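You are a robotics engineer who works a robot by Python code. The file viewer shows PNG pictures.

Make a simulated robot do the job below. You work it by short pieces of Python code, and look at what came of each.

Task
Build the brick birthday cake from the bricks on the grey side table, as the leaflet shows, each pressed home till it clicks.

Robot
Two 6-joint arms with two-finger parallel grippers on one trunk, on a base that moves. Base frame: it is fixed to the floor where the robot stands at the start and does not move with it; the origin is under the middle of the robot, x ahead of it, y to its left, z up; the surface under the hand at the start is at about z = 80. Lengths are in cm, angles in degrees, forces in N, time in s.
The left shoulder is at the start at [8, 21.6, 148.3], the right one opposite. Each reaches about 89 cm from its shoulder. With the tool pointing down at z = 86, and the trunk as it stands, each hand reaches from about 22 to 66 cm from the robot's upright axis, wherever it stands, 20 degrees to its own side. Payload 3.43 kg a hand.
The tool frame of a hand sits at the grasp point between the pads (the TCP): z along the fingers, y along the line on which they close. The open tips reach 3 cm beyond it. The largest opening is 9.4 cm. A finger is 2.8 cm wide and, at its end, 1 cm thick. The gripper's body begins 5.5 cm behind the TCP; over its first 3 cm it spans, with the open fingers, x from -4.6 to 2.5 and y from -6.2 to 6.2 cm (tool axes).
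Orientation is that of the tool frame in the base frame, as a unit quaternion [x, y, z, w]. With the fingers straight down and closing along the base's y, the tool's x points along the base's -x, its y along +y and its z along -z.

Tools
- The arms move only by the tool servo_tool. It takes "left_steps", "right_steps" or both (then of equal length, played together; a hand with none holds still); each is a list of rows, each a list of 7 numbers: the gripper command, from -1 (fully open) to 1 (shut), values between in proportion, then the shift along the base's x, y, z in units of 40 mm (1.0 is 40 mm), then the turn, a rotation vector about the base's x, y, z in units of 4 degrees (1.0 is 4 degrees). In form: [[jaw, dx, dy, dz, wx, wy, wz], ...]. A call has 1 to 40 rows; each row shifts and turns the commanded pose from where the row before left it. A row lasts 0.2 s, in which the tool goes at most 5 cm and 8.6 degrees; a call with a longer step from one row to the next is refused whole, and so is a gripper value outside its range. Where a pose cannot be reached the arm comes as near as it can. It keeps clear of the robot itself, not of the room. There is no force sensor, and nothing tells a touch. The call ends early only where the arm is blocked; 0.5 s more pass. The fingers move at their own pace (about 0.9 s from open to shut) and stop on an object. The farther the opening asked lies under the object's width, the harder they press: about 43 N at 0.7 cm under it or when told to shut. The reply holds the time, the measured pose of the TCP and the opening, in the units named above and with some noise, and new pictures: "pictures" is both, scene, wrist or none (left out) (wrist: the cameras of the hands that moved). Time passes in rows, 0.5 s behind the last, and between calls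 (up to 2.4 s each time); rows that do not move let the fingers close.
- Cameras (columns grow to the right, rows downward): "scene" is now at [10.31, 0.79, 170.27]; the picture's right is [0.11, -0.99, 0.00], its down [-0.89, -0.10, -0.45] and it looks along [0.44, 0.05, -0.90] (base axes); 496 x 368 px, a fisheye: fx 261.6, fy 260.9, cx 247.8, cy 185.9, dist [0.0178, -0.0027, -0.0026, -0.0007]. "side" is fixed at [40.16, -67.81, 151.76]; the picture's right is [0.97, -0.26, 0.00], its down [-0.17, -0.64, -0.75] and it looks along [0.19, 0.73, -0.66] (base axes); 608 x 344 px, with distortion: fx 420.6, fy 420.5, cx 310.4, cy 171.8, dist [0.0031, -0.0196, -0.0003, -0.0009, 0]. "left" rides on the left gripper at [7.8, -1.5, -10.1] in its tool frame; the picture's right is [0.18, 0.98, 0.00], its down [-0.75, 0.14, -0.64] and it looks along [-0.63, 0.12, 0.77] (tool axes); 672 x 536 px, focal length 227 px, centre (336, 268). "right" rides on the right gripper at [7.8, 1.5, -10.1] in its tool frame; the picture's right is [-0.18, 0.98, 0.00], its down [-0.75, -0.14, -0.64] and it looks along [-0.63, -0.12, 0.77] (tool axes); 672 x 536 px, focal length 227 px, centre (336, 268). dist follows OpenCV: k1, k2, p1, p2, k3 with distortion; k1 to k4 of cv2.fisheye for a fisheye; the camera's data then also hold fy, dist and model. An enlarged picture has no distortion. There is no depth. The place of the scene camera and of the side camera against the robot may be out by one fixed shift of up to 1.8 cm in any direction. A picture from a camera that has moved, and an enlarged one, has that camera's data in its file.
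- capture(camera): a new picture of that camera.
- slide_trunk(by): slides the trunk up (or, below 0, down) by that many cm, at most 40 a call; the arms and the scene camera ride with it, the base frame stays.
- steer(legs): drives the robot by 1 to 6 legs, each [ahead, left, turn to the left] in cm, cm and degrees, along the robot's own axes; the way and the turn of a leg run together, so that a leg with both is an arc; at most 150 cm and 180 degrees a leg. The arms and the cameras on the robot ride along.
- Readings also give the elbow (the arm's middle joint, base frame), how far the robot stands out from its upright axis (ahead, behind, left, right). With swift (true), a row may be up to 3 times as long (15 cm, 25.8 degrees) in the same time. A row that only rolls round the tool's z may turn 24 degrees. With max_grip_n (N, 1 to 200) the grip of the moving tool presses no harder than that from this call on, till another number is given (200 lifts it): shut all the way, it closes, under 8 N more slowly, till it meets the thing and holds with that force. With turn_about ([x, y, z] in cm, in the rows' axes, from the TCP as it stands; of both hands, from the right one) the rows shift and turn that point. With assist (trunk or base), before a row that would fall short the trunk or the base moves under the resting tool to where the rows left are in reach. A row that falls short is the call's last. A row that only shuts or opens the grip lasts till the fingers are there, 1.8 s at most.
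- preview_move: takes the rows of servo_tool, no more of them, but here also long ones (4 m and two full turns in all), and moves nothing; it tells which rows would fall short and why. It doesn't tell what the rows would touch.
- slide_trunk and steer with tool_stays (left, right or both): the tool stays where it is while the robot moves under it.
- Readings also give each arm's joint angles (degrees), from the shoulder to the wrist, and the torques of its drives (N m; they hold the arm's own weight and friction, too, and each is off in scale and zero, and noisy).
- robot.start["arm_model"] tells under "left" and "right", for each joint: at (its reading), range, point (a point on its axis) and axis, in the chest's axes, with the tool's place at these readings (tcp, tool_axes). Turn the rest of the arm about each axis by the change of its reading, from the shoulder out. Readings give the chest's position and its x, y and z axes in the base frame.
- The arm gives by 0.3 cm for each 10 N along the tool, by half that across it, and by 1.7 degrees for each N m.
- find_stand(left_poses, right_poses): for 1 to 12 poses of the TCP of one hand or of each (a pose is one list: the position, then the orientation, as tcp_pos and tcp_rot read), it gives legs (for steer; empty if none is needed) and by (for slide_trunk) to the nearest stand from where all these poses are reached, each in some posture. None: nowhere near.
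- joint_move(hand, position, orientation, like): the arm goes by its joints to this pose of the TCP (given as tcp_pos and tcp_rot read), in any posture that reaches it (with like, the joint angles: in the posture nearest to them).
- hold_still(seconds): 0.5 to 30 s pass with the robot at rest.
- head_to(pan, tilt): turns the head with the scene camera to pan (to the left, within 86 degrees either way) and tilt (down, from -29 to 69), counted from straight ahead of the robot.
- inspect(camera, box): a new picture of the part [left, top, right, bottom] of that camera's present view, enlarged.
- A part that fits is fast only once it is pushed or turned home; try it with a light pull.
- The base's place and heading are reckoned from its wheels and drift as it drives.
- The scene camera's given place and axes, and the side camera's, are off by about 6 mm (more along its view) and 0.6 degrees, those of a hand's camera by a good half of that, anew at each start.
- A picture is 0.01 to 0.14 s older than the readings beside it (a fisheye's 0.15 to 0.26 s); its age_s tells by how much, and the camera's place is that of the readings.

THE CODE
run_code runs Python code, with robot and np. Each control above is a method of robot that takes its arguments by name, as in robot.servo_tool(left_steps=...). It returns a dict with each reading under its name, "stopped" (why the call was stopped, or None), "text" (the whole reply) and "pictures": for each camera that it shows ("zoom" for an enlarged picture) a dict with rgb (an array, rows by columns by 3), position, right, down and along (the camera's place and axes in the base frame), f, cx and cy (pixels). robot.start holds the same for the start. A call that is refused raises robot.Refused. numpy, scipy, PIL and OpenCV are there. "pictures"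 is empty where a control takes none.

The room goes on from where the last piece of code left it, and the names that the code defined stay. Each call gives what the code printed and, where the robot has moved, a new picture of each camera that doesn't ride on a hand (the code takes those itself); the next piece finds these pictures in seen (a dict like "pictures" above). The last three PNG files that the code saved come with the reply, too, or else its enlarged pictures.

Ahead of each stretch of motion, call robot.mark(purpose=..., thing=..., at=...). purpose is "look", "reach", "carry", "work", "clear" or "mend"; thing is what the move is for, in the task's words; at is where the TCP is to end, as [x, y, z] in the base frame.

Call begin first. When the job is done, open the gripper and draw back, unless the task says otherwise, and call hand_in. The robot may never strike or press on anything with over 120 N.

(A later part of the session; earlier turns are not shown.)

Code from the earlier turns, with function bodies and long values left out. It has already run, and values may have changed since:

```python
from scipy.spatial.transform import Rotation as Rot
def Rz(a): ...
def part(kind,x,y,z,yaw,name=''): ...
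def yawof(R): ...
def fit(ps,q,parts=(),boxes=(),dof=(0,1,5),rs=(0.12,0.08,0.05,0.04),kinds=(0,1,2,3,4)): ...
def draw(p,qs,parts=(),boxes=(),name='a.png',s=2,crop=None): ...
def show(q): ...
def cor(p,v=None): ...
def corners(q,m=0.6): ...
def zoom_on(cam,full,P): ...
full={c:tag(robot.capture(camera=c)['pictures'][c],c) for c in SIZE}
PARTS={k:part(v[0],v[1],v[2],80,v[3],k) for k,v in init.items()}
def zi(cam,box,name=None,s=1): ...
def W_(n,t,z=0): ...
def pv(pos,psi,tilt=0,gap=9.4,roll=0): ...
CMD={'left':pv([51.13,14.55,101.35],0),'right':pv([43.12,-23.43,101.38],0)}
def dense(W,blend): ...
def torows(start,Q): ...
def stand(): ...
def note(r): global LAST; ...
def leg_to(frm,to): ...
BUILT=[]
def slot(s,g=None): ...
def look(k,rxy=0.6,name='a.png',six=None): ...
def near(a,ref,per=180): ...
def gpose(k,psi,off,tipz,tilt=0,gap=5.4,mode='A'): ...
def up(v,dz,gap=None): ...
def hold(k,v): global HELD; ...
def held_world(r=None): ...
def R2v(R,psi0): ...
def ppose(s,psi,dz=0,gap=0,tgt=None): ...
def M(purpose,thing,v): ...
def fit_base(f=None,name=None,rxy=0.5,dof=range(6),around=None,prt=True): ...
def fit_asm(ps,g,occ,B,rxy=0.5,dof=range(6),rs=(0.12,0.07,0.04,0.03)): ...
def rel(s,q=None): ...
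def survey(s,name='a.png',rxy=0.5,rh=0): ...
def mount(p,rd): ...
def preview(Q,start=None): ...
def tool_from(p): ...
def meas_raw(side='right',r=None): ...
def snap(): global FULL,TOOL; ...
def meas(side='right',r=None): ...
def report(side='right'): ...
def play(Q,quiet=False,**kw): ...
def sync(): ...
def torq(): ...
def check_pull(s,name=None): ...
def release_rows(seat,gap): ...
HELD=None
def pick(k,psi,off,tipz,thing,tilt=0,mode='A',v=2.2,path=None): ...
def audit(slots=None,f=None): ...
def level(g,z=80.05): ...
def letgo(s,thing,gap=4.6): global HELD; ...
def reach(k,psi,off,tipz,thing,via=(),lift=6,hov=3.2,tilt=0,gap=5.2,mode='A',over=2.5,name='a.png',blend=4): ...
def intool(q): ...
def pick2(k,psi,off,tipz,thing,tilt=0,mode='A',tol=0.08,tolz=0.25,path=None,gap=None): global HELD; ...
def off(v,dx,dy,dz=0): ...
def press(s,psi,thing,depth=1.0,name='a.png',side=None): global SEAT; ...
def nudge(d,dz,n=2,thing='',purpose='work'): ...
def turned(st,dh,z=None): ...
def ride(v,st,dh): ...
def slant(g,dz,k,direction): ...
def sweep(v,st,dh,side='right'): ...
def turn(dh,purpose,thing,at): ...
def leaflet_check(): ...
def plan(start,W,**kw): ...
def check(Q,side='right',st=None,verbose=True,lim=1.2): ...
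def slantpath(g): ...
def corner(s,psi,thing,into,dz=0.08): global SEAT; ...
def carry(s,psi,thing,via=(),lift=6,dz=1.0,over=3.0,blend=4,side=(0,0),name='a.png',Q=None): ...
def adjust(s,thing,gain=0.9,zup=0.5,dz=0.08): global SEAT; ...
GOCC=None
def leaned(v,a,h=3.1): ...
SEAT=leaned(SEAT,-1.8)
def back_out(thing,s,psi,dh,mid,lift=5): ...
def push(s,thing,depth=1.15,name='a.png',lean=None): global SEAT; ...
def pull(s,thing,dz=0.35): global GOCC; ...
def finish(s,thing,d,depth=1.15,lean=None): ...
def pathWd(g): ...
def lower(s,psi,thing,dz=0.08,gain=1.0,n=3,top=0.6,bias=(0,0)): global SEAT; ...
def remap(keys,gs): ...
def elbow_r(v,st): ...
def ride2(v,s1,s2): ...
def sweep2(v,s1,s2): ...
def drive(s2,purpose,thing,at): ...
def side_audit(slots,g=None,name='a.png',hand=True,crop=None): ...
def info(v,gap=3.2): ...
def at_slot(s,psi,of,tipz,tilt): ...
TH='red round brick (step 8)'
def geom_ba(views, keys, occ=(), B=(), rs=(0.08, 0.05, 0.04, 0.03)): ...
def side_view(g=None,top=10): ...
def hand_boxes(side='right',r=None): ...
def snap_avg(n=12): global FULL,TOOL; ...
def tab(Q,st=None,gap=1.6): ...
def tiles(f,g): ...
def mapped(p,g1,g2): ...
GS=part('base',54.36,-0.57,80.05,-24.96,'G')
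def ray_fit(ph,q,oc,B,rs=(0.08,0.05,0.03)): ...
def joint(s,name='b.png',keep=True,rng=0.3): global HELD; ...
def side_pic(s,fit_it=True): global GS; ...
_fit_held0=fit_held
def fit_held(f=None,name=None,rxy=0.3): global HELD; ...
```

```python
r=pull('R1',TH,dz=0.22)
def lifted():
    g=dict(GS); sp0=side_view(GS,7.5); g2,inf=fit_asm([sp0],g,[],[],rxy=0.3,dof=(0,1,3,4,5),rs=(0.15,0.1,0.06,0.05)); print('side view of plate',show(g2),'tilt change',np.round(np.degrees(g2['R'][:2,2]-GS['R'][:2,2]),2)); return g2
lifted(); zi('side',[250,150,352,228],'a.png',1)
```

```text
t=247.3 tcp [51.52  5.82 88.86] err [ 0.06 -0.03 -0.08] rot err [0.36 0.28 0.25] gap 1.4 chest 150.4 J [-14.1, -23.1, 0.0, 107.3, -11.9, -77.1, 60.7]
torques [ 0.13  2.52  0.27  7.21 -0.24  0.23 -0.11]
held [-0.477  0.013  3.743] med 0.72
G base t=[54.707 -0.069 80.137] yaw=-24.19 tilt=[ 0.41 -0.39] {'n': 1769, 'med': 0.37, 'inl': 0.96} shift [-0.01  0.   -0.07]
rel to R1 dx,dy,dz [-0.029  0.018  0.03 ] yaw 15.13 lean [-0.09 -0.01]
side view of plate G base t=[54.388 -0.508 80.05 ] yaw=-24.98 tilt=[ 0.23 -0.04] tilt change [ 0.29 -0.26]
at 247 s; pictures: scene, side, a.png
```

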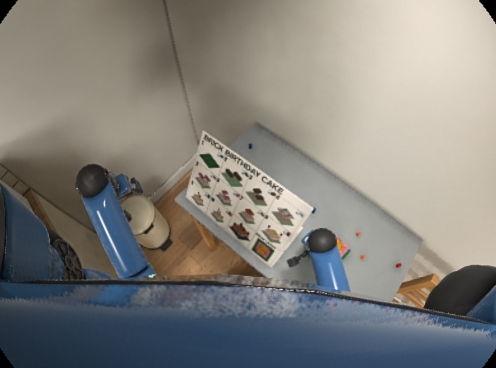

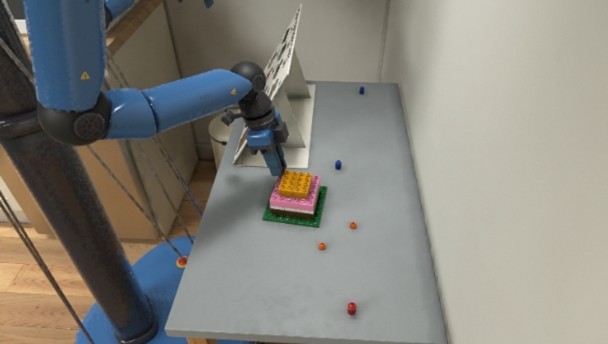

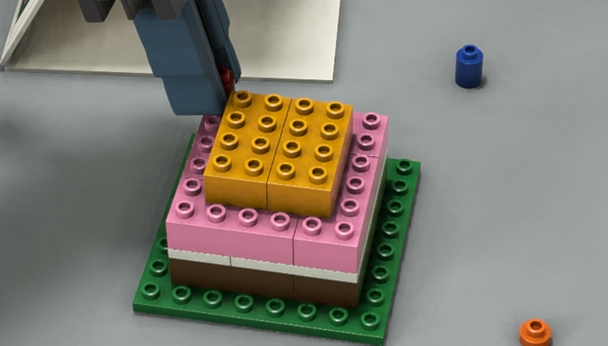

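```python
PARTS['G']=dict(PARTS['G'],t=np.r_[PARTS['G']['t'][:2],80.05])
letgo('R1',TH,gap=3.0)
g=gpose('Ra',-55,0,0.8,0,3.6); h=up(g,3.0); c=CMD['right'].copy()
mid=pv(PARTS['G']['t']+Rz(-24)@np.array([1,-6,0])+[0,0,12.4],-38,7,3.6)
Q=plan(c,[up(c,4.2),mid,up(h,2.5),h],blend=[2.0,5,3]); tab(Q); check(Q); print(preview(Q))
```

```text
[[ 47.1  21.6  -4.6   4.    6.9 -28.1   3.6   2.   30.8  24.4]
 [ 47.4  20.9  -4.2   3.4   9.6 -28.7   4.6   2.7  30.3  24.2]
 [ 48.9  17.9  -2.5   0.5   9.8 -31.5   7.    5.4  28.5  22.2]
 [ 50.4  14.8  -0.8  -2.4   9.6 -34.4   9.9   8.2  26.7  20. ]
 [ 51.9  11.8   1.   -5.2   9.4 -37.1  12.9  10.4  24.8  18.2]
 [ 53.6   8.8   2.8  -8.    9.1 -39.7  16.   12.6  22.9  17.3]
 [ 55.3   5.9   4.8 -10.8   8.7 -42.2  19.3  15.1  21.1  17.5]
 [ 57.    2.9   6.7 -13.5   8.2 -44.6  21.4  17.6  19.2  18.8]
 [ 58.7   0.    8.7 -16.2   7.8 -47.   22.6  20.5  17.3  20.9]
 [ 60.5  -2.9  10.7 -18.9   7.3 -49.4  23.4  23.5  15.5  23.5]
 [ 62.2  -5.8  12.6 -21.6   6.9 -51.8  24.   26.6  13.6  26.4]
 [ 63.9  -8.7  14.6 -24.3   6.3 -54.2  24.4  29.8  11.9  29.6]
 [ 64.5  -9.7  15.3 -25.2   4.7 -55.   24.5  31.2  11.2  31. ]
 [ 64.5  -9.7  15.3 -25.2   3.8 -55.   24.5  31.4  11.2  31.2]]
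27 rows {'arm': 3.6, 'hand': 2.0, 'wall': 11.2, 'j4': 75.4, 'j1max': 60.0, 'j4max': 116.0, 'j6max': 89.0, 'rollmax': 59.0}
right hand would fall short: row 6, 7, 8, 9, 10, 11, 12, 13 (row 6: the arm would meet the robot's body; short by 1.7 cm and 1.0 degrees; another posture of the arm reaches the last pose; with assist the robot looks for a place from which the rows are in reach)
at 248 s; pictures: scene, side
```

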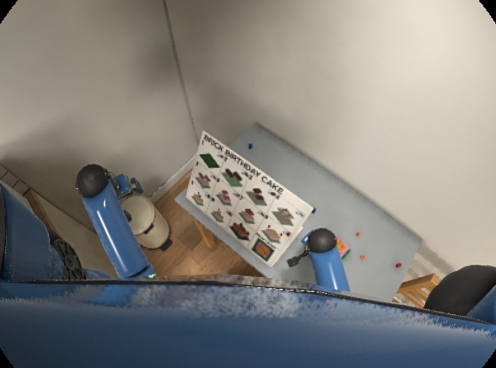

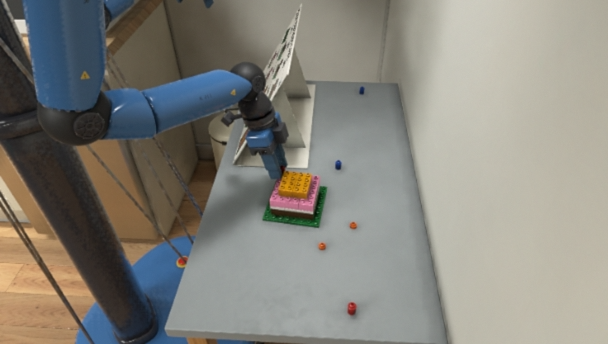

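```python
mid=pv(W_(56.5,14,92.6),-36,0,3.6)
Q=plan(c,[up(c,4.2),mid,up(h,2.5),h],blend=[2.0,6,3]); tab(Q); check(Q)
M('reach',TH,g); play(Q); q,inf=look('Ra',name='a.png')
side_audit(['R1'],name='b.png',hand=False)
```

```text
[[ 47.1  21.6  -4.6   4.    7.  -28.1   3.6   2.   30.8  24.4]
 [ 47.7  21.1  -3.9   3.6   9.7 -28.6   4.3   2.5  30.   23.9]
 [ 50.4  18.9  -1.2   1.7   9.8 -30.9   6.    4.4  26.7  21.5]
 [ 53.1  16.7   1.5  -0.2   9.7 -33.2   8.5   6.4  23.5  20.2]
 [ 55.4  14.1   3.9  -2.6   9.4 -35.7  12.    8.1  20.7  20.1]
 [ 57.3  11.1   5.9  -5.3   9.1 -38.3  15.7  10.8  18.6  20.7]
 [ 58.6   7.9   7.6  -8.4   8.7 -40.9  18.5  13.7  17.2  21.3]
 [ 59.7   4.6   9.  -11.5   8.3 -43.5  20.4  16.8  16.1  22.2]
 [ 60.8   1.3  10.4 -14.7   7.8 -46.2  21.8  20.   14.9  23.5]
 [ 61.9  -2.   11.9 -17.8   7.4 -48.8  23.   23.2  13.8  25.3]
 [ 63.   -5.3  13.3 -21.    6.9 -51.4  23.8  26.5  12.7  27.4]
 [ 64.1  -8.5  14.8 -24.1   6.3 -54.   24.3  29.8  11.6  29.8]
 [ 64.5  -9.7  15.3 -25.2   4.7 -55.   24.5  31.2  11.2  31. ]
 [ 64.5  -9.7  15.3 -25.2   3.8 -55.   24.5  31.4  11.2  31.2]]
27 rows {'arm': 3.6, 'hand': 2.0, 'wall': 11.2, 'j4': 75.4, 'j1max': 60.0, 'j4max': 115.0, 'j6max': 94.0, 'rollmax': 59.0}
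t=251.7 tcp [ 58.3  -29.57  86.82] err [ 0.04 -0.24 -0.03] rot err [ 0.2  -0.12  0.22] gap 3.62 chest 150.45 J [60.4, 7.5, 0.0, 75.2, 0.3, -82.7, 11.2]
Ra cyl t=[ 58.556 -29.465  80.05 ] yaw=0.76 tilt=[0. 0.] {'n': 117, 'nvis': 117, 'med': 0.48, 'inl': 0.8} shift [ 0.29 -0.13  0.  ]
side G base t=[54.334 -0.662 80.05 ] yaw=-24.95 tilt=[0.35 0.58] {'n': 889, 'med': 0.38, 'inl': 0.97}
numpy/_core/fromnumeric.py:3860: RuntimeWarning: Mean of empty slice.
  return _methods._mean(a, axis=axis, dtype=dtype,
numpy/_core/_methods.py:144: RuntimeWarning: invalid value encountered in scalar divide
  ret = ret.dtype.type(ret / rcount)
code11:129: RuntimeWarning: Mean of empty slice.
  return q,dict(n=len(r),nvis=sum(m['nvis'] for m in M),med=round(float(np.median(abs(r))),2),inl=round(float((abs(r)<1.2).mean()),2))
R1 dz 0.0 lean [ 0. -0.] {'n': 0, 'nvis': 20, 'med': nan, 'inl': nan}
at 252 s; pictures: scene, side, a.png, b.png
```

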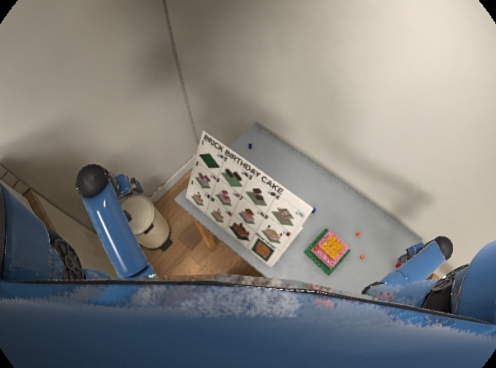

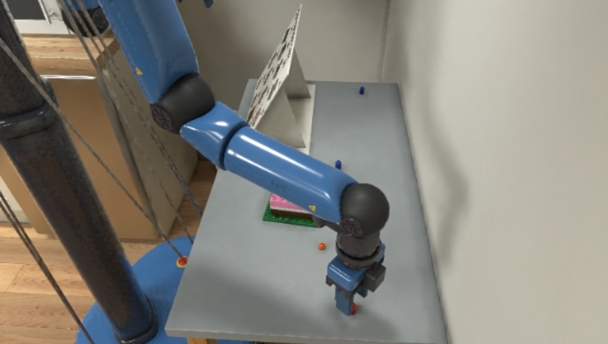

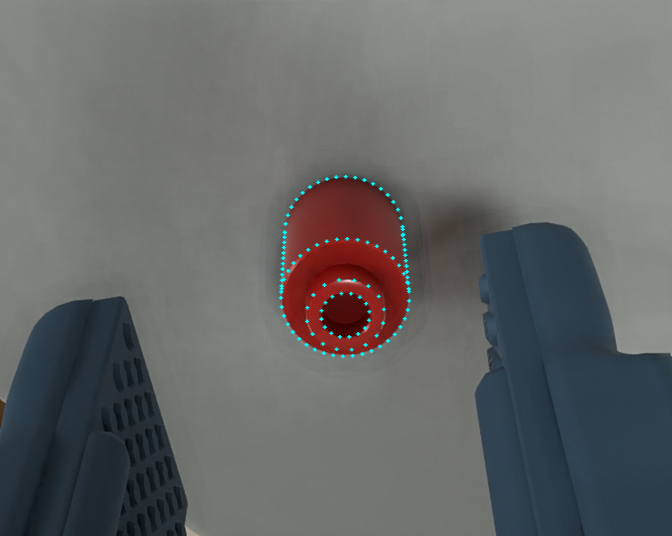

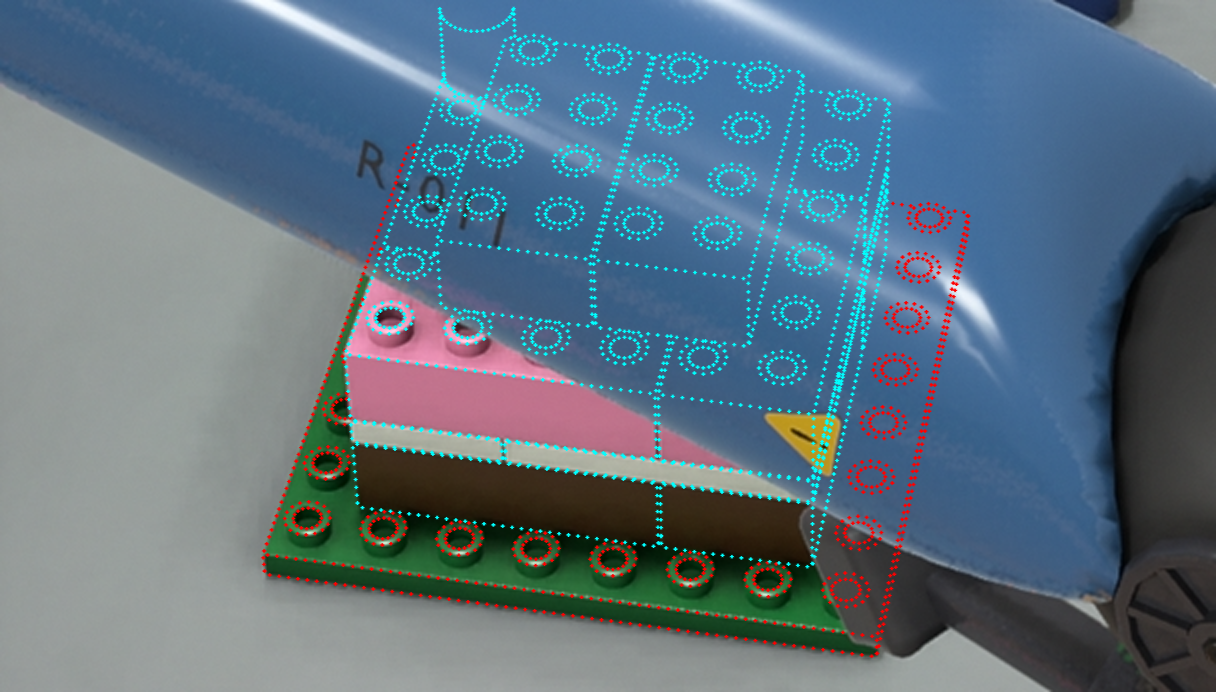

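```python
q,p_=pick2('Ra',-55,0,0.8,TH,tol=0.2)
q2,inf=fit([p_],q,[],hand_boxes(),dof=(0,1,2),rs=(0.06,0.04,0.03)); tp,tR=meas(); print('free fit',tR.T@(q2['t']-tp),q2['t'],inf)
```

```text
7 rows {'arm': 24.6, 'hand': 31.7, 'wall': 10.9, 'j4': 66.9, 'j1max': 60.0, 'j4max': 74.0, 'j6max': 82.0, 'rollmax': 12.0}
t=252.9 tcp [ 58.5  -29.27  83.79] err [-0.05  0.2  -0.06] rot err [ 0.29 -0.04 -0.36] gap 3.62 chest 150.45 J [59.9, 9.1, 0.0, 67.5, 0.2, -76.7, 12.1]
Ra cyl t=[ 58.554 -29.344  80.05 ] yaw=0.76 tilt=[0. 0.] {'n': 117, 'nvis': 117, 'med': 0.64, 'inl': 0.72} shift [-0.    0.12  0.  ]
left to go (tool axes) [-0.089 -0.003 -0.055]
t=253.6 tcp [ 58.52 -29.27  83.75] err [-0.03  0.19 -0.1 ] rot err [ 0.28 -0.03 -0.35] gap 1.43 chest 150.45 J [59.9, 9.1, 0.0, 67.4, 0.2, -76.6, 12.1]
held [-0.11   0.007  3.737] med 0.52
free fit [-0.185 -0.016  3.864] [ 58.618 -29.412  79.891] {'n': 67, 'nvis': 67, 'med': 0.44, 'inl': 0.82}
at 254 s; pictures: scene, side, a.png
```

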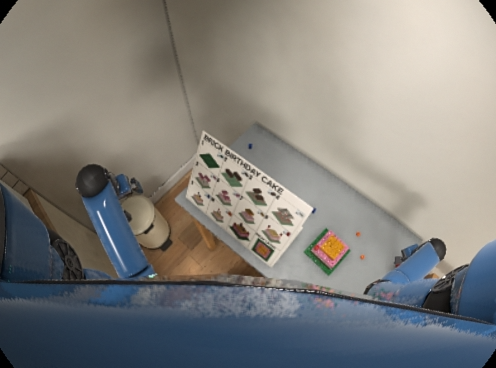

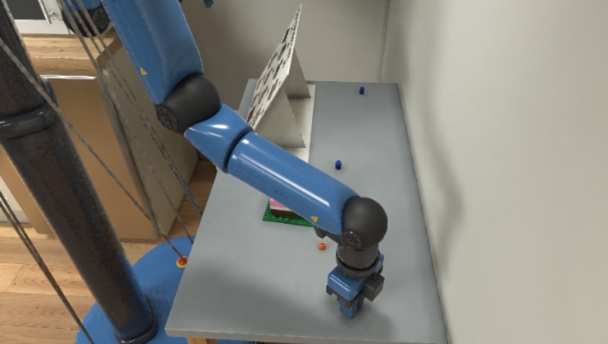

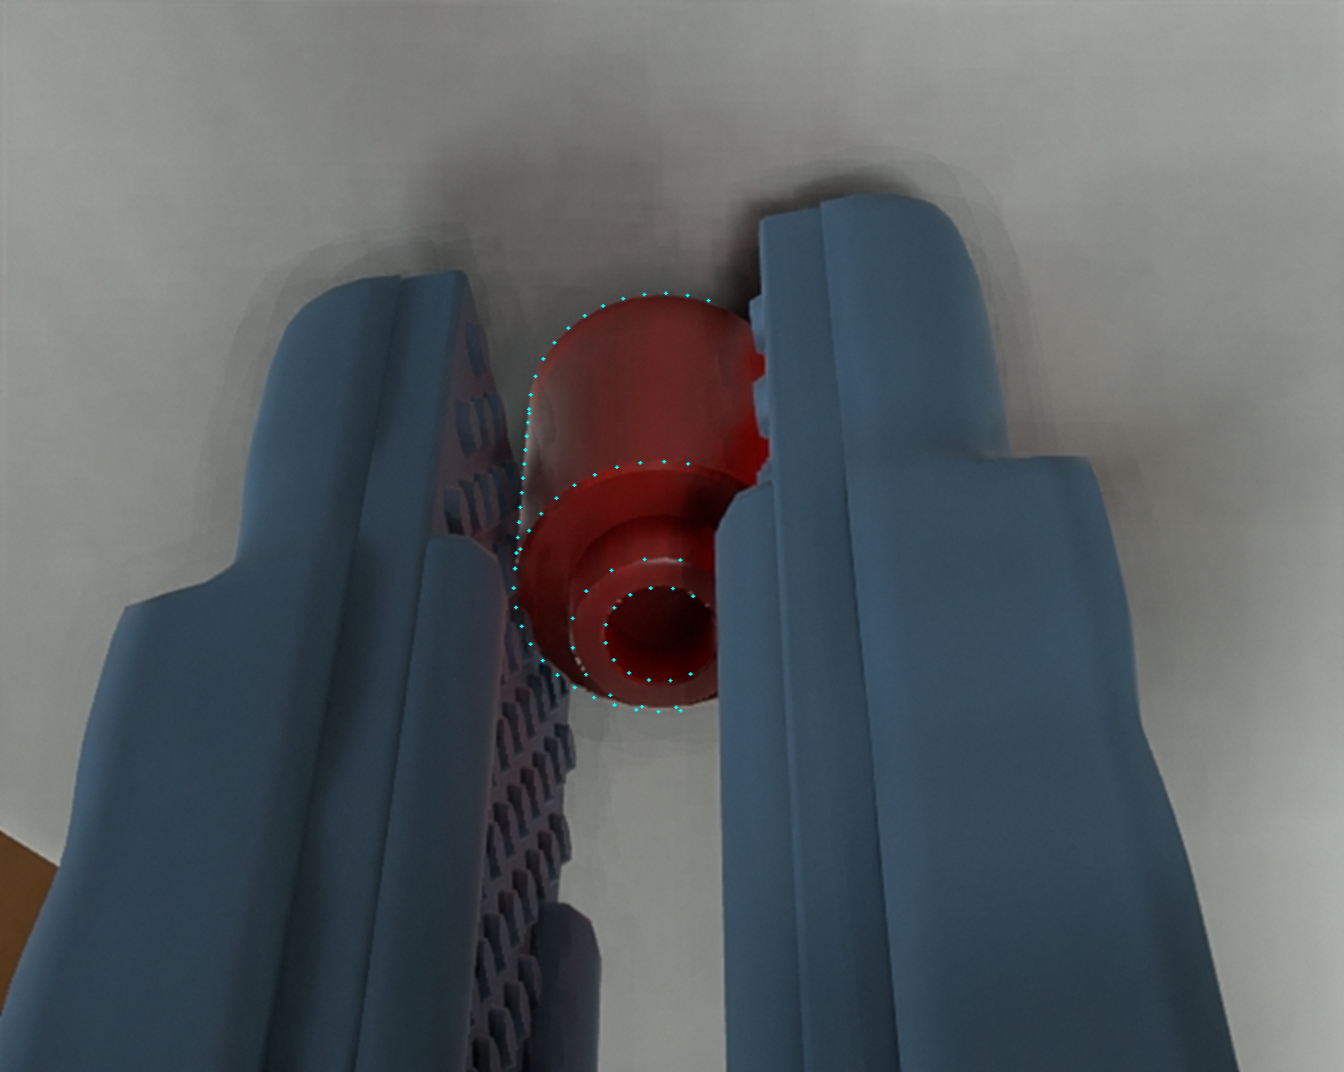

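```python
c=CMD['right'].copy(); h=off(ppose('R2',-69,0.95),0.12,-0.12)
Q=plan(c,[slant(c,6,0.6,90),up(h,2.4),h],blend=[4,2.0]); tab(Q)
d=carry('R2',-69,TH,Q=Q); d=joint('R2')
```

```text
[[ 64.6  -9.2  15.4 -24.7   1.1 -55.   24.5  31.2  11.1  31.7]
 [ 64.1  -7.6  14.8 -23.3   3.7 -55.   24.1  29.2  11.6  29.8]
 [ 63.1  -5.   13.5 -20.8   5.9 -56.1  23.7  26.   12.6  27.5]
 [ 61.7  -1.8  11.8 -17.7   6.6 -58.3  22.9  22.4  14.   25.1]
 [ 60.3   1.4  10.1 -14.6   7.1 -60.8  21.9  18.7  15.4  23.1]
 [ 58.9   4.7   8.3 -11.6   7.5 -63.2  20.4  15.1  16.8  21.5]
 [ 57.5   7.9   6.6  -8.5   7.9 -65.6  18.5  11.5  18.1  20.5]
 [ 56.1  11.2   4.8  -5.4   8.3 -68.   15.3   7.9  19.5  20.1]
 [ 55.5  12.5   4.1  -4.1   7.  -69.   13.8   6.7  20.1  20.1]
 [ 55.5  12.5   4.1  -4.1   6.1 -69.   13.8   7.   20.1  20.2]]
19 rows {'arm': 13.8, 'hand': 6.7, 'wall': 11.1, 'j4': 70.8, 'j1max': 59.0, 'j4max': 106.0, 'j6max': 94.0, 'rollmax': 63.0}
t=256.0 tcp [56.63 -5.11 89.99] err [-0.03  0.27  0.13] rot err [ 0.16  0.23 -0.27] gap 1.43 chest 150.45 J [22.6, -12.8, 0.0, 102.5, 0.0, -89.9, 63.4]
held [-0.111  0.018  3.737] med 0.6
G base t=[54.603 -0.044 80.12 ] yaw=-24.28 tilt=[-0.12  0.08] {'n': 4180, 'med': 0.42, 'inl': 0.91} shift [-0.03 -0.    0.07]
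rel to R2 dx,dy,dz [0.017 0.146 1.002] yaw 10.77 lean [ 0.42 -0.08]
side G base t=[54.397 -0.696 80.05 ] yaw=-25.46 tilt=[-0.14  0.99] {'n': 3131, 'med': 0.44, 'inl': 0.89}
joint: side pts 46 lambda 0.03 peak/median 1.49 hand med 0.66 shift [ 0.008 -0.013 -0.026]
rel to R2 dx,dy,dz [0.025 0.133 0.976] yaw 10.77 lean [ 0.42 -0.08]
held [-0.126  0.014  3.763]
at 256 s; pictures: scene, side, a.png, b.png, c.png
```

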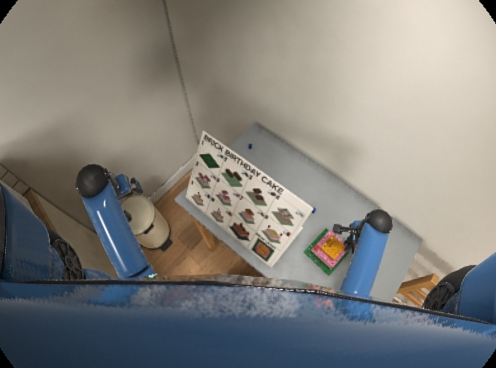

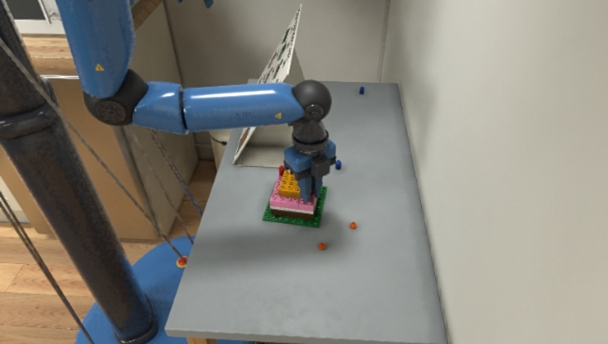

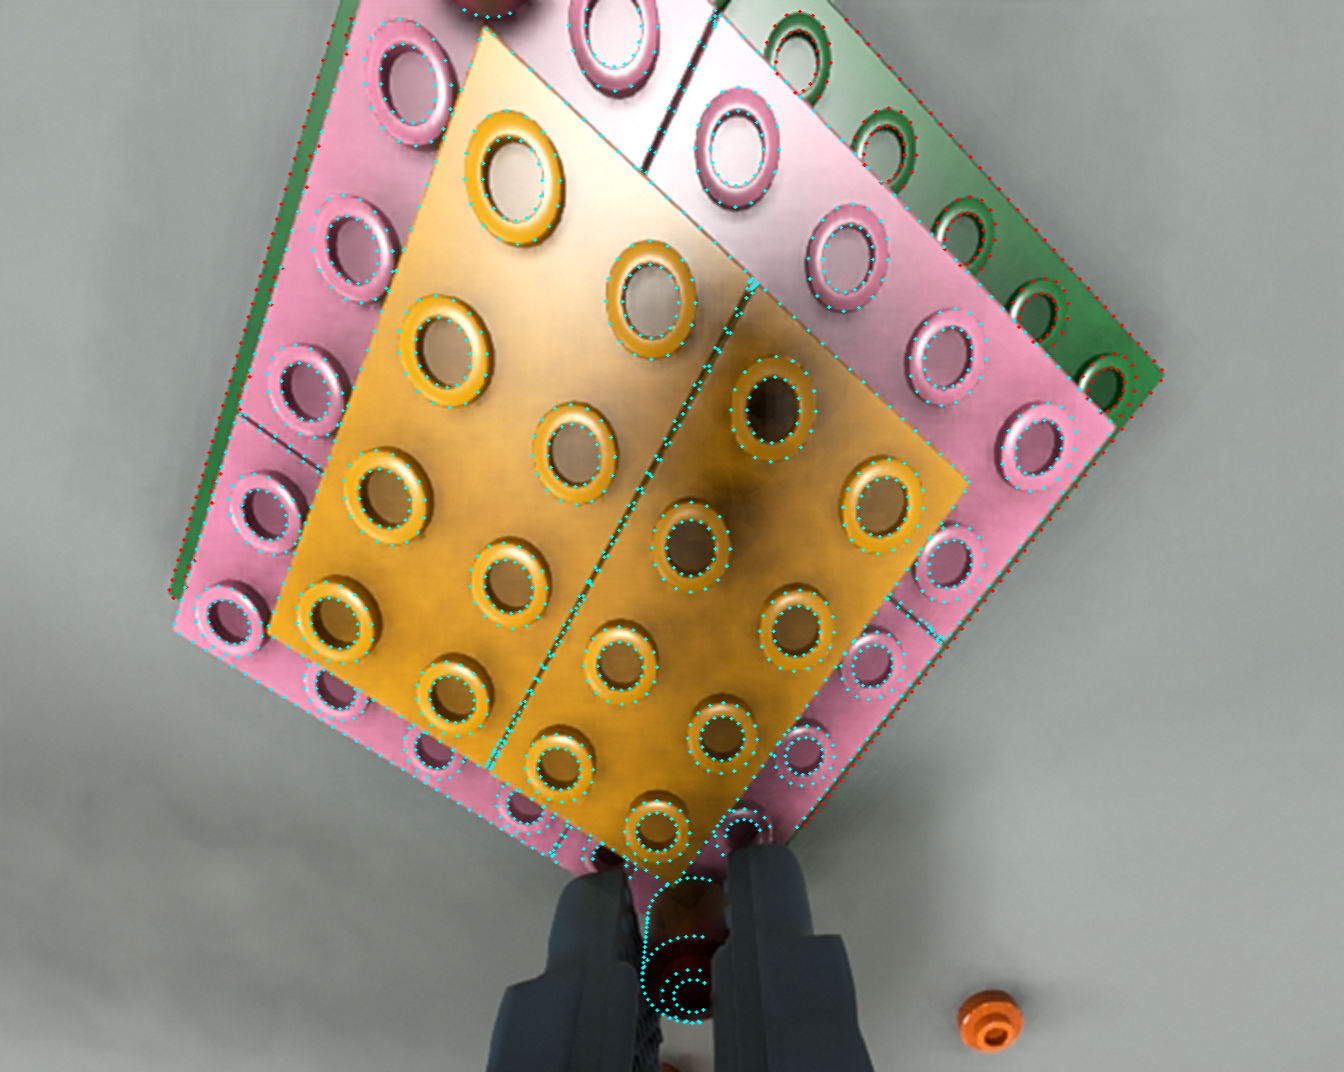

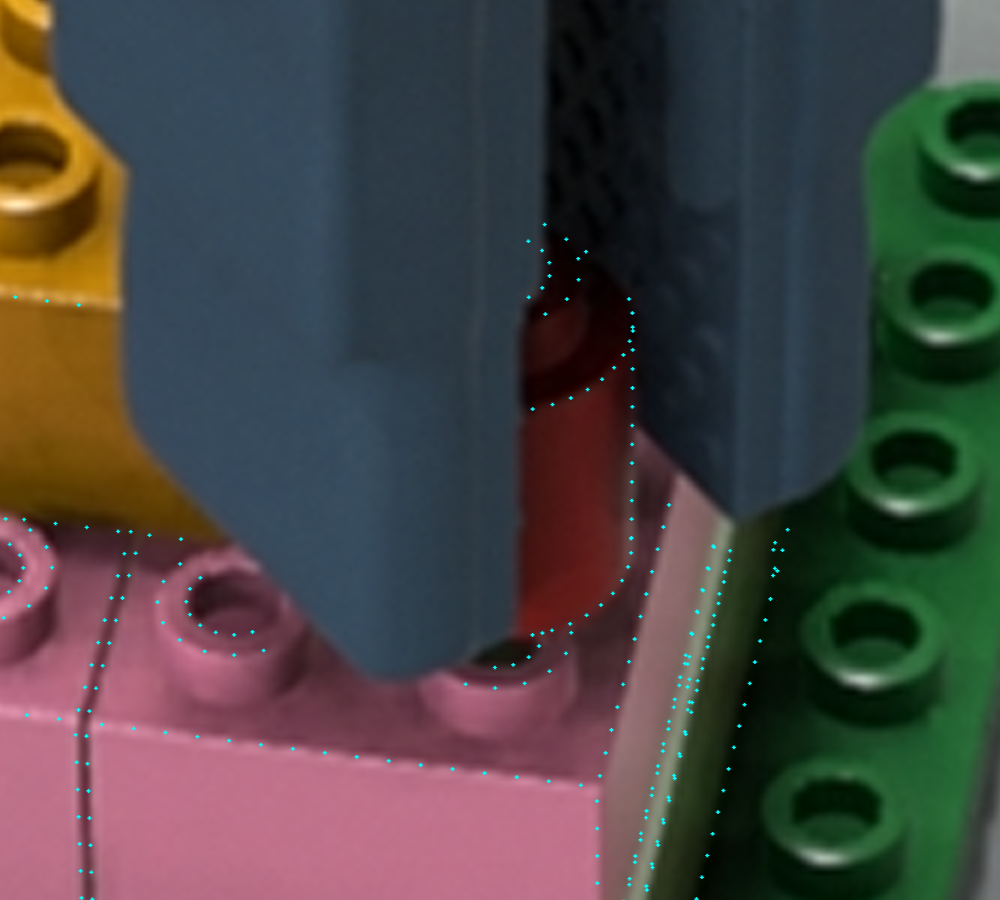

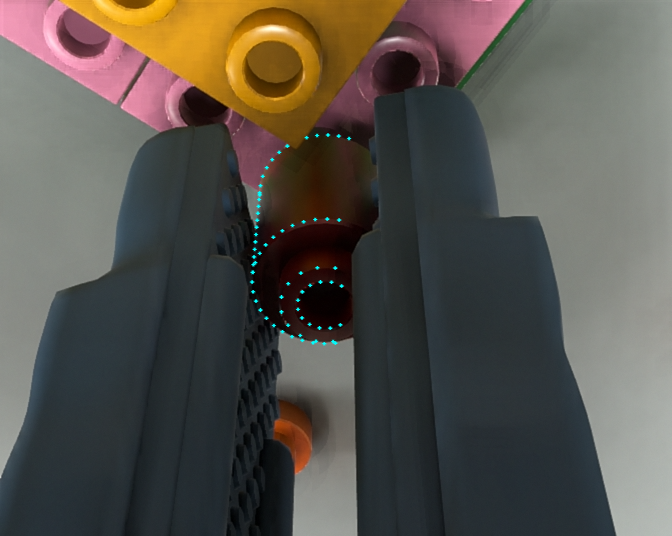

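```python
def side_tilted(g):
    R=Rz(yawof(g['R'])); ax=np.radians([-0.24,-0.05,0]); return dict(g,R=Rot.from_rotvec(ax).as_matrix()@R,t=np.r_[g['t'][:2],80.05])
GS=side_tilted(part('base',54.36,-0.56,80.05,-24.96,'G')); print(show(GS))
def side_pic(s,fit_it=True):
    global GS
    g=PARTS['G']; T=slot(s,GS); sp=cor(zoom_on('side',full['side'],np.vstack([corners(T,0.3),corners(T,0.3)+[0,0,1.0]])))
    sp0=side_view(GS,7.5)
    B=[(GS['R']@g['R'].T@R,GS['t']+GS['R']@g['R'].T@(t-g['t']),np.array(lo)-0.1,np.array(hi)+0.1) for R,t,lo,hi in hand_boxes()]
    GS,inf=fit_asm([sp,sp0],GS,[],B,rxy=0.3,dof=(0,1,5),rs=(0.15,0.1,0.06,0.05)); print('side',show(GS),inf)
    return sp,B
d=joint('R2',keep=False,name=None)
HELD['t']=np.array([-0.118,0.008,3.75])
_FREEZE=True
_fit_held1=fit_held
def fit_held(f=None,name=None,rxy=0.3):
    global HELD
    keep=HELD; q,p=_fit_held1(f,name,rxy)
    if _FREEZE and HELD['kind'] in('cyl','dot') and np.linalg.norm(HELD['t']-keep['t'])<0.04: HELD=keep; q=held_world()
    return q,p
d=lower('R2',-69,TH,dz=0.1,top=0.62)
```

```text
G base t=[54.36 -0.56 80.05] yaw=-24.96 tilt=[-0.05  0.24]
side G base t=[54.368 -0.593 80.05 ] yaw=-25.00 tilt=[-0.05  0.24] {'n': 3196, 'med': 0.4, 'inl': 0.96}
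joint: side pts 46 lambda -0.06 peak/median 1.46 hand med 0.54 shift [-0.016  0.027  0.051]
rel to R2 dx,dy,dz [0.009 0.16  1.027] yaw 10.77 lean [ 0.42 -0.08]
t=257.2 tcp [56.5  -5.26 89.33] err [-0.04 -0.05  0.22] rot err [-0.06 -0.5   0.33] gap 1.43 chest 150.58 J [22.9, -13.4, 0.0, 101.7, -0.1, -87.8, 62.5]
torques [ 0.58  1.61  0.17  4.19 -0.05  0.04 -0.07]
held [-0.119  0.012  3.75 ] med 0.48
G base t=[54.692 -0.046 80.04 ] yaw=-24.26 tilt=[-0.08  0.08] {'n': 3985, 'med': 0.38, 'inl': 0.92} shift [ 0.09 -0.   -0.08]
rel to R2 dx,dy,dz [-0.069 -0.088  0.406] yaw 11.35 lean [-0.52 -0.17]
at 257 s; pictures: scene, side, 1445_zoom.png, 1446_zoom.png, 1447_zoom.png
```

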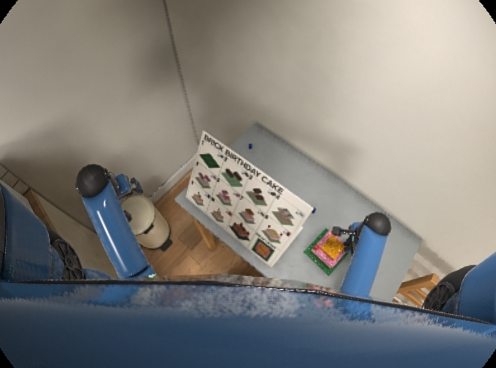

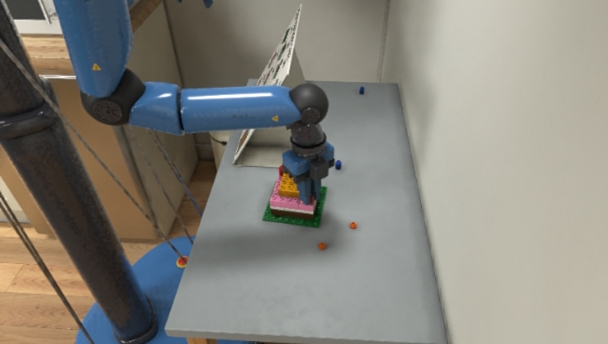

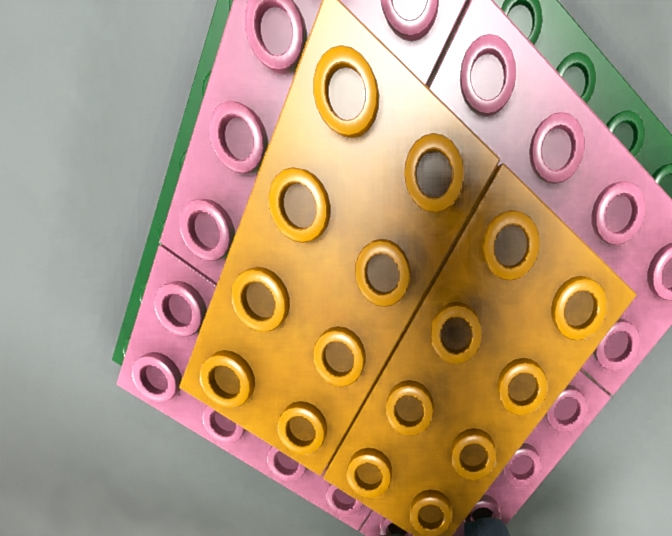

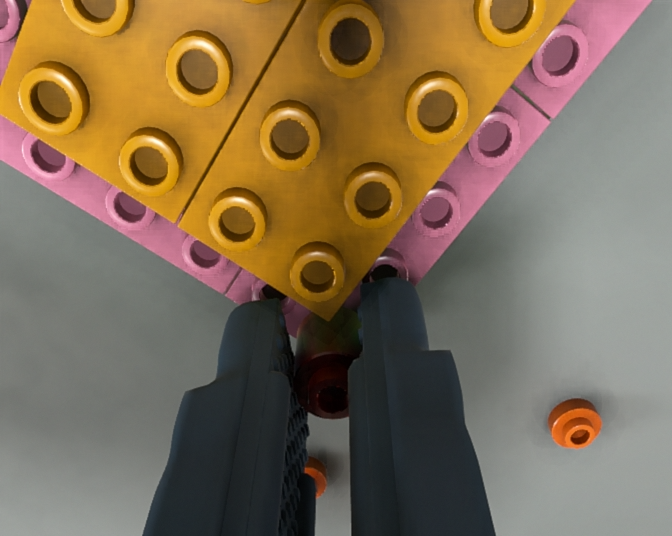

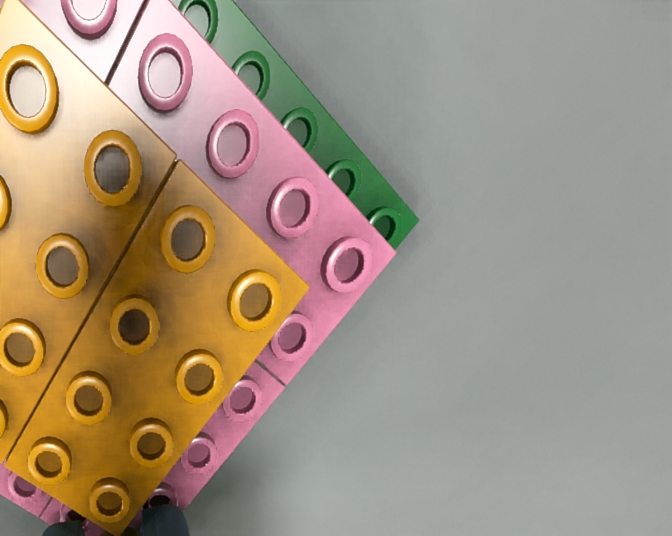

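```python
def finish_round(s,thing,d,depth=0.8,dzp=0.25):
    if not(d[2]<0.36 and np.hypot(d[0],d[1])<0.07) and d[2]<0.75 and max(abs(d[0]),abs(d[1]))<0.25:
        print('-- adjust'); d=adjust(s,thing,gain=0.9,zup=max(0.5,d[2]+0.05),dz=0.1)
    if d[2]<0.385 and np.hypot(d[0],d[1])<0.07:
        d=push(s,thing,depth,lean=0)
        if abs(d[2])<0.1: r=pull(s,thing,dz=dzp); lifted(); return r
    print('NOT IN'); zi('side',[250,145,352,203],'a.png',2)
r=finish_round('R2',TH,d)
```

```text
-- adjust
held [-0.119  0.011  3.75 ] med 0.51
G base t=[54.693 -0.047 80.041] yaw=-24.27 tilt=[-0.08  0.1 ] {'n': 3992, 'med': 0.38, 'inl': 0.92} shift [ 0. -0.  0.]
rel to R2 dx,dy,dz [-0.069 -0.088  0.403] yaw 11.36 lean [-0.51 -0.17]
t=258.3 tcp [56.34 -5.24 89.42] err [-0.28 -0.08  0.31] rot err [-0.17 -0.31  0.25] gap 1.43 chest 150.58 J [22.8, -13.2, 0.0, 101.6, -0.3, -88.0, 62.7]
torques [-0.33  4.16  0.14  4.15  0.5   0.63 -0.04]
held [-0.117  0.013  3.751] med 0.61
G base t=[54.585 -0.008 80.122] yaw=-24.29 tilt=[-0.13  0.12] {'n': 3988, 'med': 0.39, 'inl': 0.92} shift [-0.11  0.04  0.08]
rel to R2 dx,dy,dz [-0.105 -0.135  0.408] yaw 11.3 lean [-0.33  0.  ]
NOT IN
at 258 s; pictures: scene, side, a.png
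```

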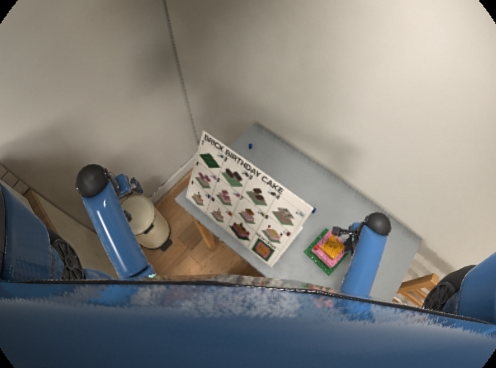

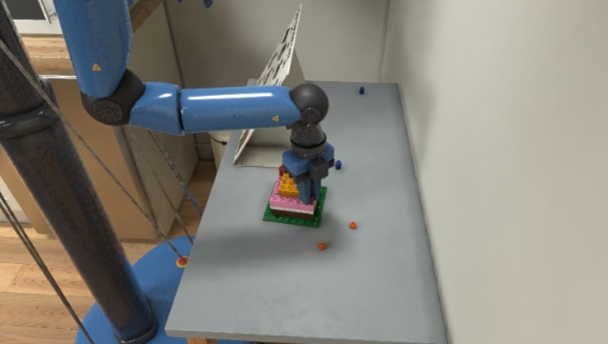

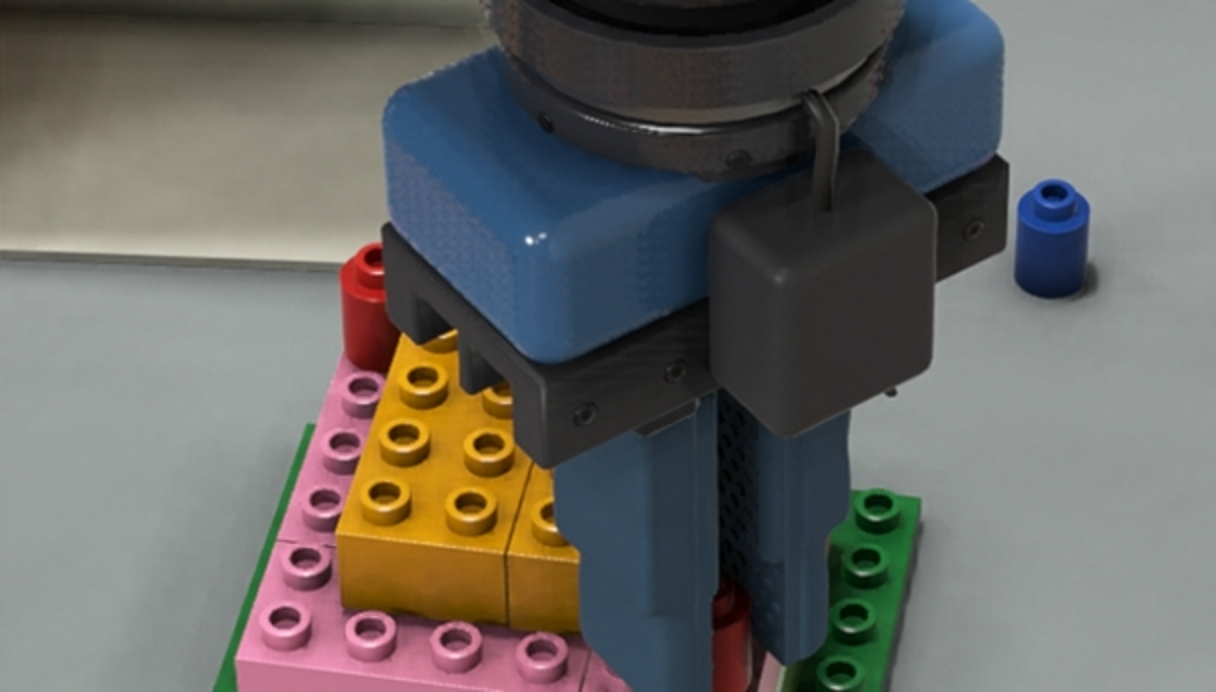

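```python
r=finish_round('R2',TH,np.array([-0.105,-0.135,0.408]))
```

```text
-- adjust
held [-0.117  0.013  3.751] med 0.58
G base t=[54.585 -0.009 80.124] yaw=-24.29 tilt=[-0.13  0.12] {'n': 3972, 'med': 0.39, 'inl': 0.92} shift [-0. -0.  0.]
rel to R2 dx,dy,dz [-0.106 -0.135  0.407] yaw 11.3 lean [-0.33 -0.  ]
t=259.3 tcp [56.66 -5.12 89.41] err [-0.1  -0.03  0.31] rot err [-0.17 -0.27  0.28] gap 1.43 chest 150.57 J [22.4, -13.0, 0.0, 101.4, -0.3, -88.0, 63.1]
torques [-0.37  3.95  0.41  4.48  0.1   0.23  0.02]
held [-0.119  0.008  3.75 ] med 0.54
G base t=[54.68  -0.07  80.137] yaw=-24.12 tilt=[-0.03  0.14] {'n': 4086, 'med': 0.41, 'inl': 0.93} shift [ 0.1  -0.06  0.01]
rel to R2 dx,dy,dz [0.001 0.106 0.394] yaw 11.16 lean [-0.38 -0.05]
NOT IN
at 259 s; pictures: scene, side, a.png
```

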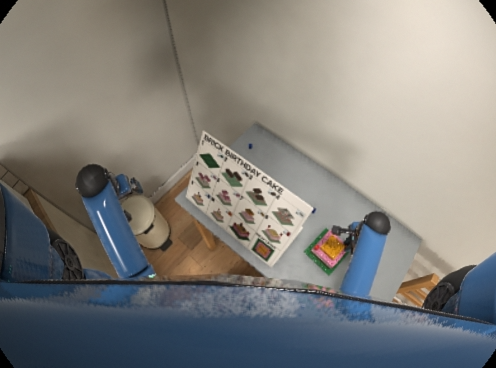

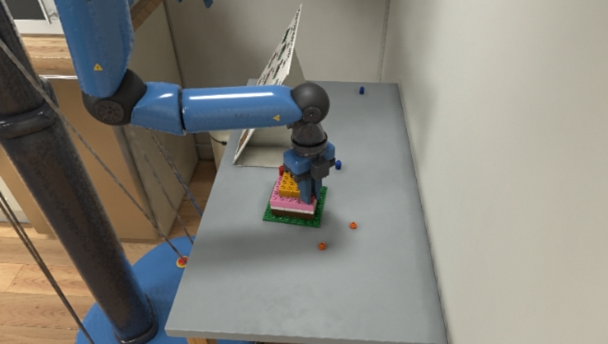

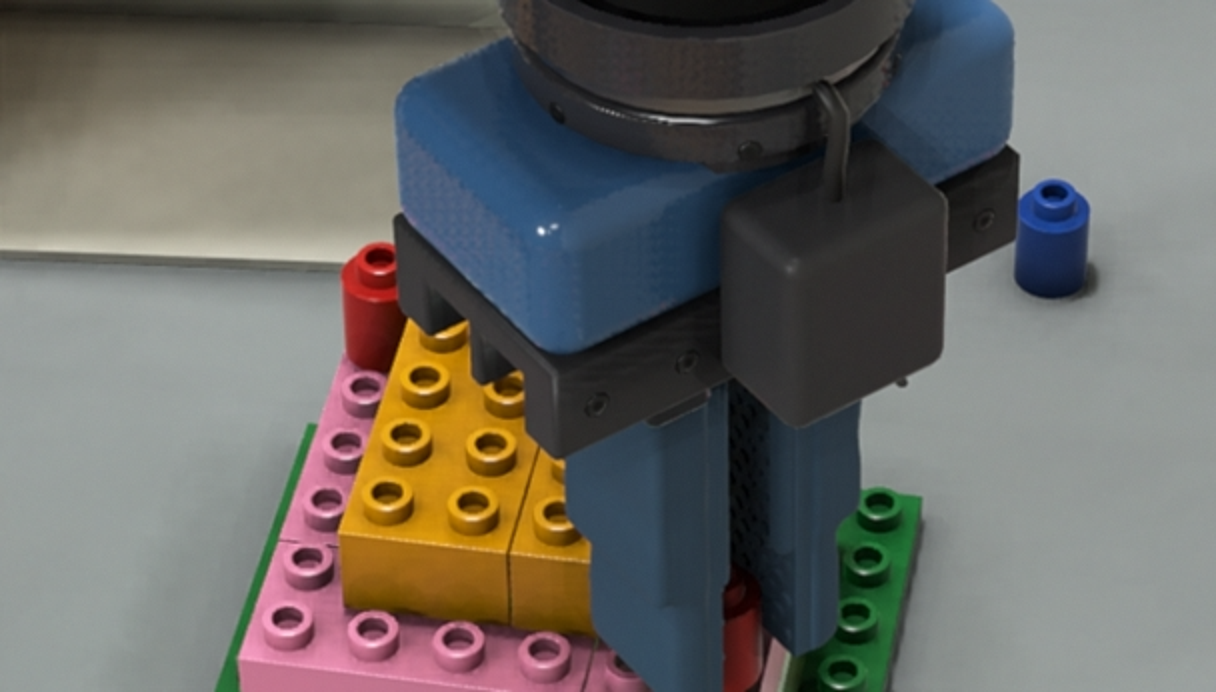

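```python
def slide(s,thing,d,extra=0.07,dz=0.1):
    global SEAT
    e=-np.array(d[:2]); e=e*(1+extra/np.linalg.norm(e)); a=CMD['right'].copy(); SEAT=off(SEAT,*e); M('work',thing,SEAT)
    play(plan(a,[up(SEAT,dz)],n=3)); print('torques',torq()); return survey(s,rxy=0.25,rh=0.1,name=None)
d=slide('R2',TH,[0.001,0.106])
zi('side',[270,160,350,205],'a.png',1)
```

```text
t=260.1 tcp [56.59 -5.12 89.51] err [-0.1   0.14  0.41] rot err [ 0.02 -0.26  0.37] gap 1.43 chest 150.45 J [22.7, -13.0, 0.0, 101.5, -0.1, -88.0, 62.8]
torques [ 0.18  3.24  0.05  4.99 -0.32  0.27  0.01]
held [-0.119  0.008  3.749] med 0.53
G base t=[54.599 -0.038 80.231] yaw=-24.06 tilt=[0.01 0.05] {'n': 3980, 'med': 0.4, 'inl': 0.91} shift [-0.08  0.03  0.09]
rel to R2 dx,dy,dz [0.005 0.098 0.403] yaw 11.19 lean [-0.37 -0.15]
at 260 s; pictures: scene, side, a.png
```

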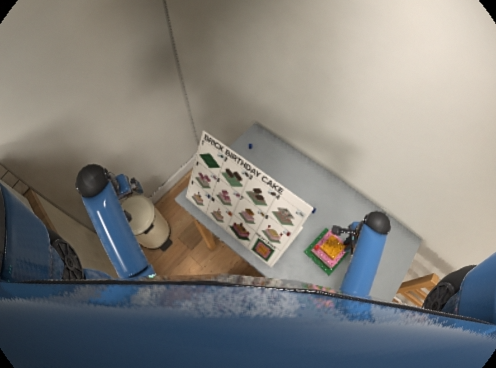

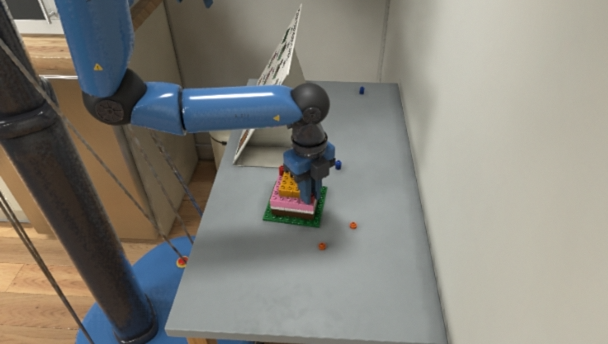

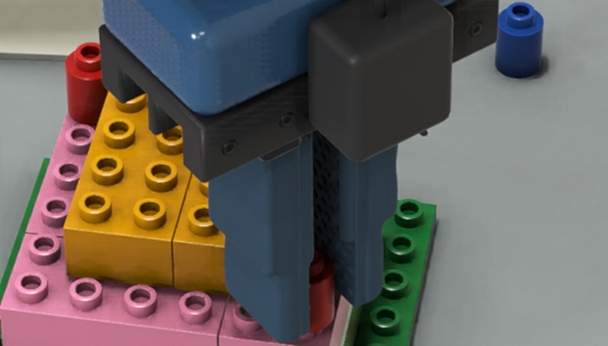

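```python
d=slide('R2',TH,[0.005,0.098],extra=0.02,dz=0.2)
zi('side',[270,160,350,205],'a.png',1)
```

```text
t=260.9 tcp [56.51 -5.24 89.16] err [-0.13  0.12 -0.04] rot err [ 0.05 -0.21  0.34] gap 1.43 chest 150.44 J [23.0, -13.2, 0.0, 101.3, -0.1, -87.6, 62.5]
torques [ 0.95  4.46  0.15  6.08 -0.27  0.02 -0.07]
held [-0.119  0.008  3.749] med 0.51
G base t=[54.581 -0.073 80.107] yaw=-24.37 tilt=[0.03 0.11] {'n': 3904, 'med': 0.39, 'inl': 0.92} shift [-0.02 -0.03 -0.12]
rel to R2 dx,dy,dz [0.002 0.006 0.177] yaw 11.48 lean [-0.3  -0.22]
at 261 s; pictures: scene, side, a.png
```

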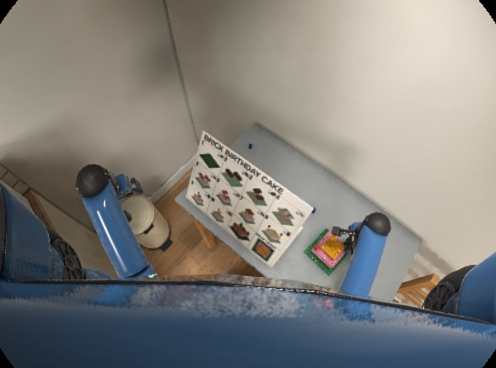

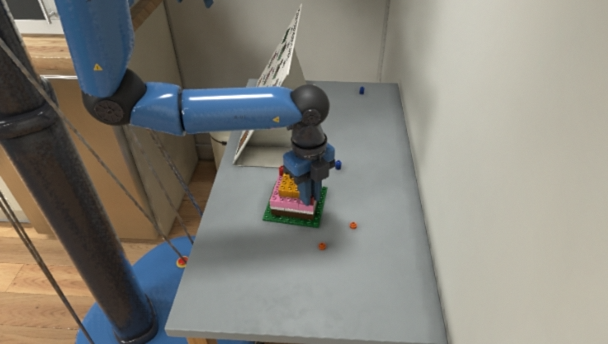

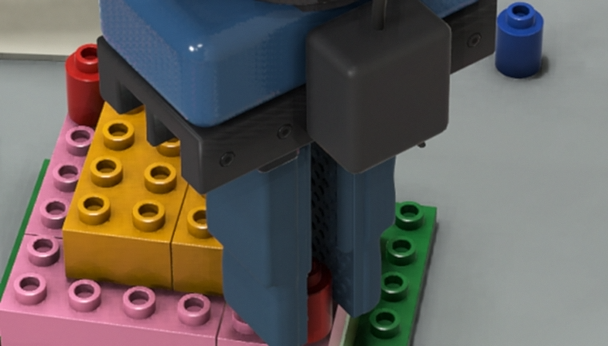

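```python
r=finish_round('R2',TH,d)
```

```text
t=261.9 tcp [56.62 -5.35 88.95] err [-0.02  0.01  0.75] rot err [-0.19 -0.56  0.41] gap 1.43 chest 150.48 J [23.0, -12.9, 0.0, 100.5, -0.2, -87.0, 62.5]
torques [ 0.09  0.    0.2   0.3   0.26  0.21 -0.07]
G base t=[54.712 -0.201 80.095] yaw=-24.29 tilt=[-0.11  0.16] {'n': 3933, 'med': 0.39, 'inl': 0.92} shift [ 0.13 -0.13 -0.01]
held [-0.121  0.005  3.748] med 0.78
rel to R2 dx,dy,dz [ 0.012  0.006 -0.028] yaw 11.47 lean [-0.57 -0.13]
side G base t=[54.354 -0.747 80.095] yaw=-25.06 tilt=[0.09 0.27] {'n': 1454, 'med': 0.36, 'inl': 0.96}
R2 dz -0.011 lean [ 0. -0.] {'n': 8, 'nvis': 8, 'med': 0.62, 'inl': 1.0}
t=263.0 tcp [56.51 -5.4  89.05] err [-0.12 -0.04 -0.21] rot err [-0.12 -0.25  0.32] gap 1.43 chest 150.33 J [23.0, -13.2, 0.0, 101.2, -0.2, -87.6, 62.5]
torques [-0.11  6.02  0.37  7.85 -0.05 -0.06  0.  ]
held [-0.122  0.005  3.747] med 0.83
G base t=[54.63  -0.272 80.135] yaw=-24.74 tilt=[-0.1   0.59] {'n': 3917, 'med': 0.39, 'inl': 0.92} shift [ 0.03 -0.03 -0.02]
rel to R2 dx,dy,dz [ 0.006  0.006 -0.016] yaw 11.82 lean [-0.09 -0.47]
side view of plate G base t=[54.316 -0.714 80.05 ] yaw=-25.40 tilt=[0.12 0.87] tilt change [0.17 0.63]
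at 263 s; pictures: scene, side, a.png
```

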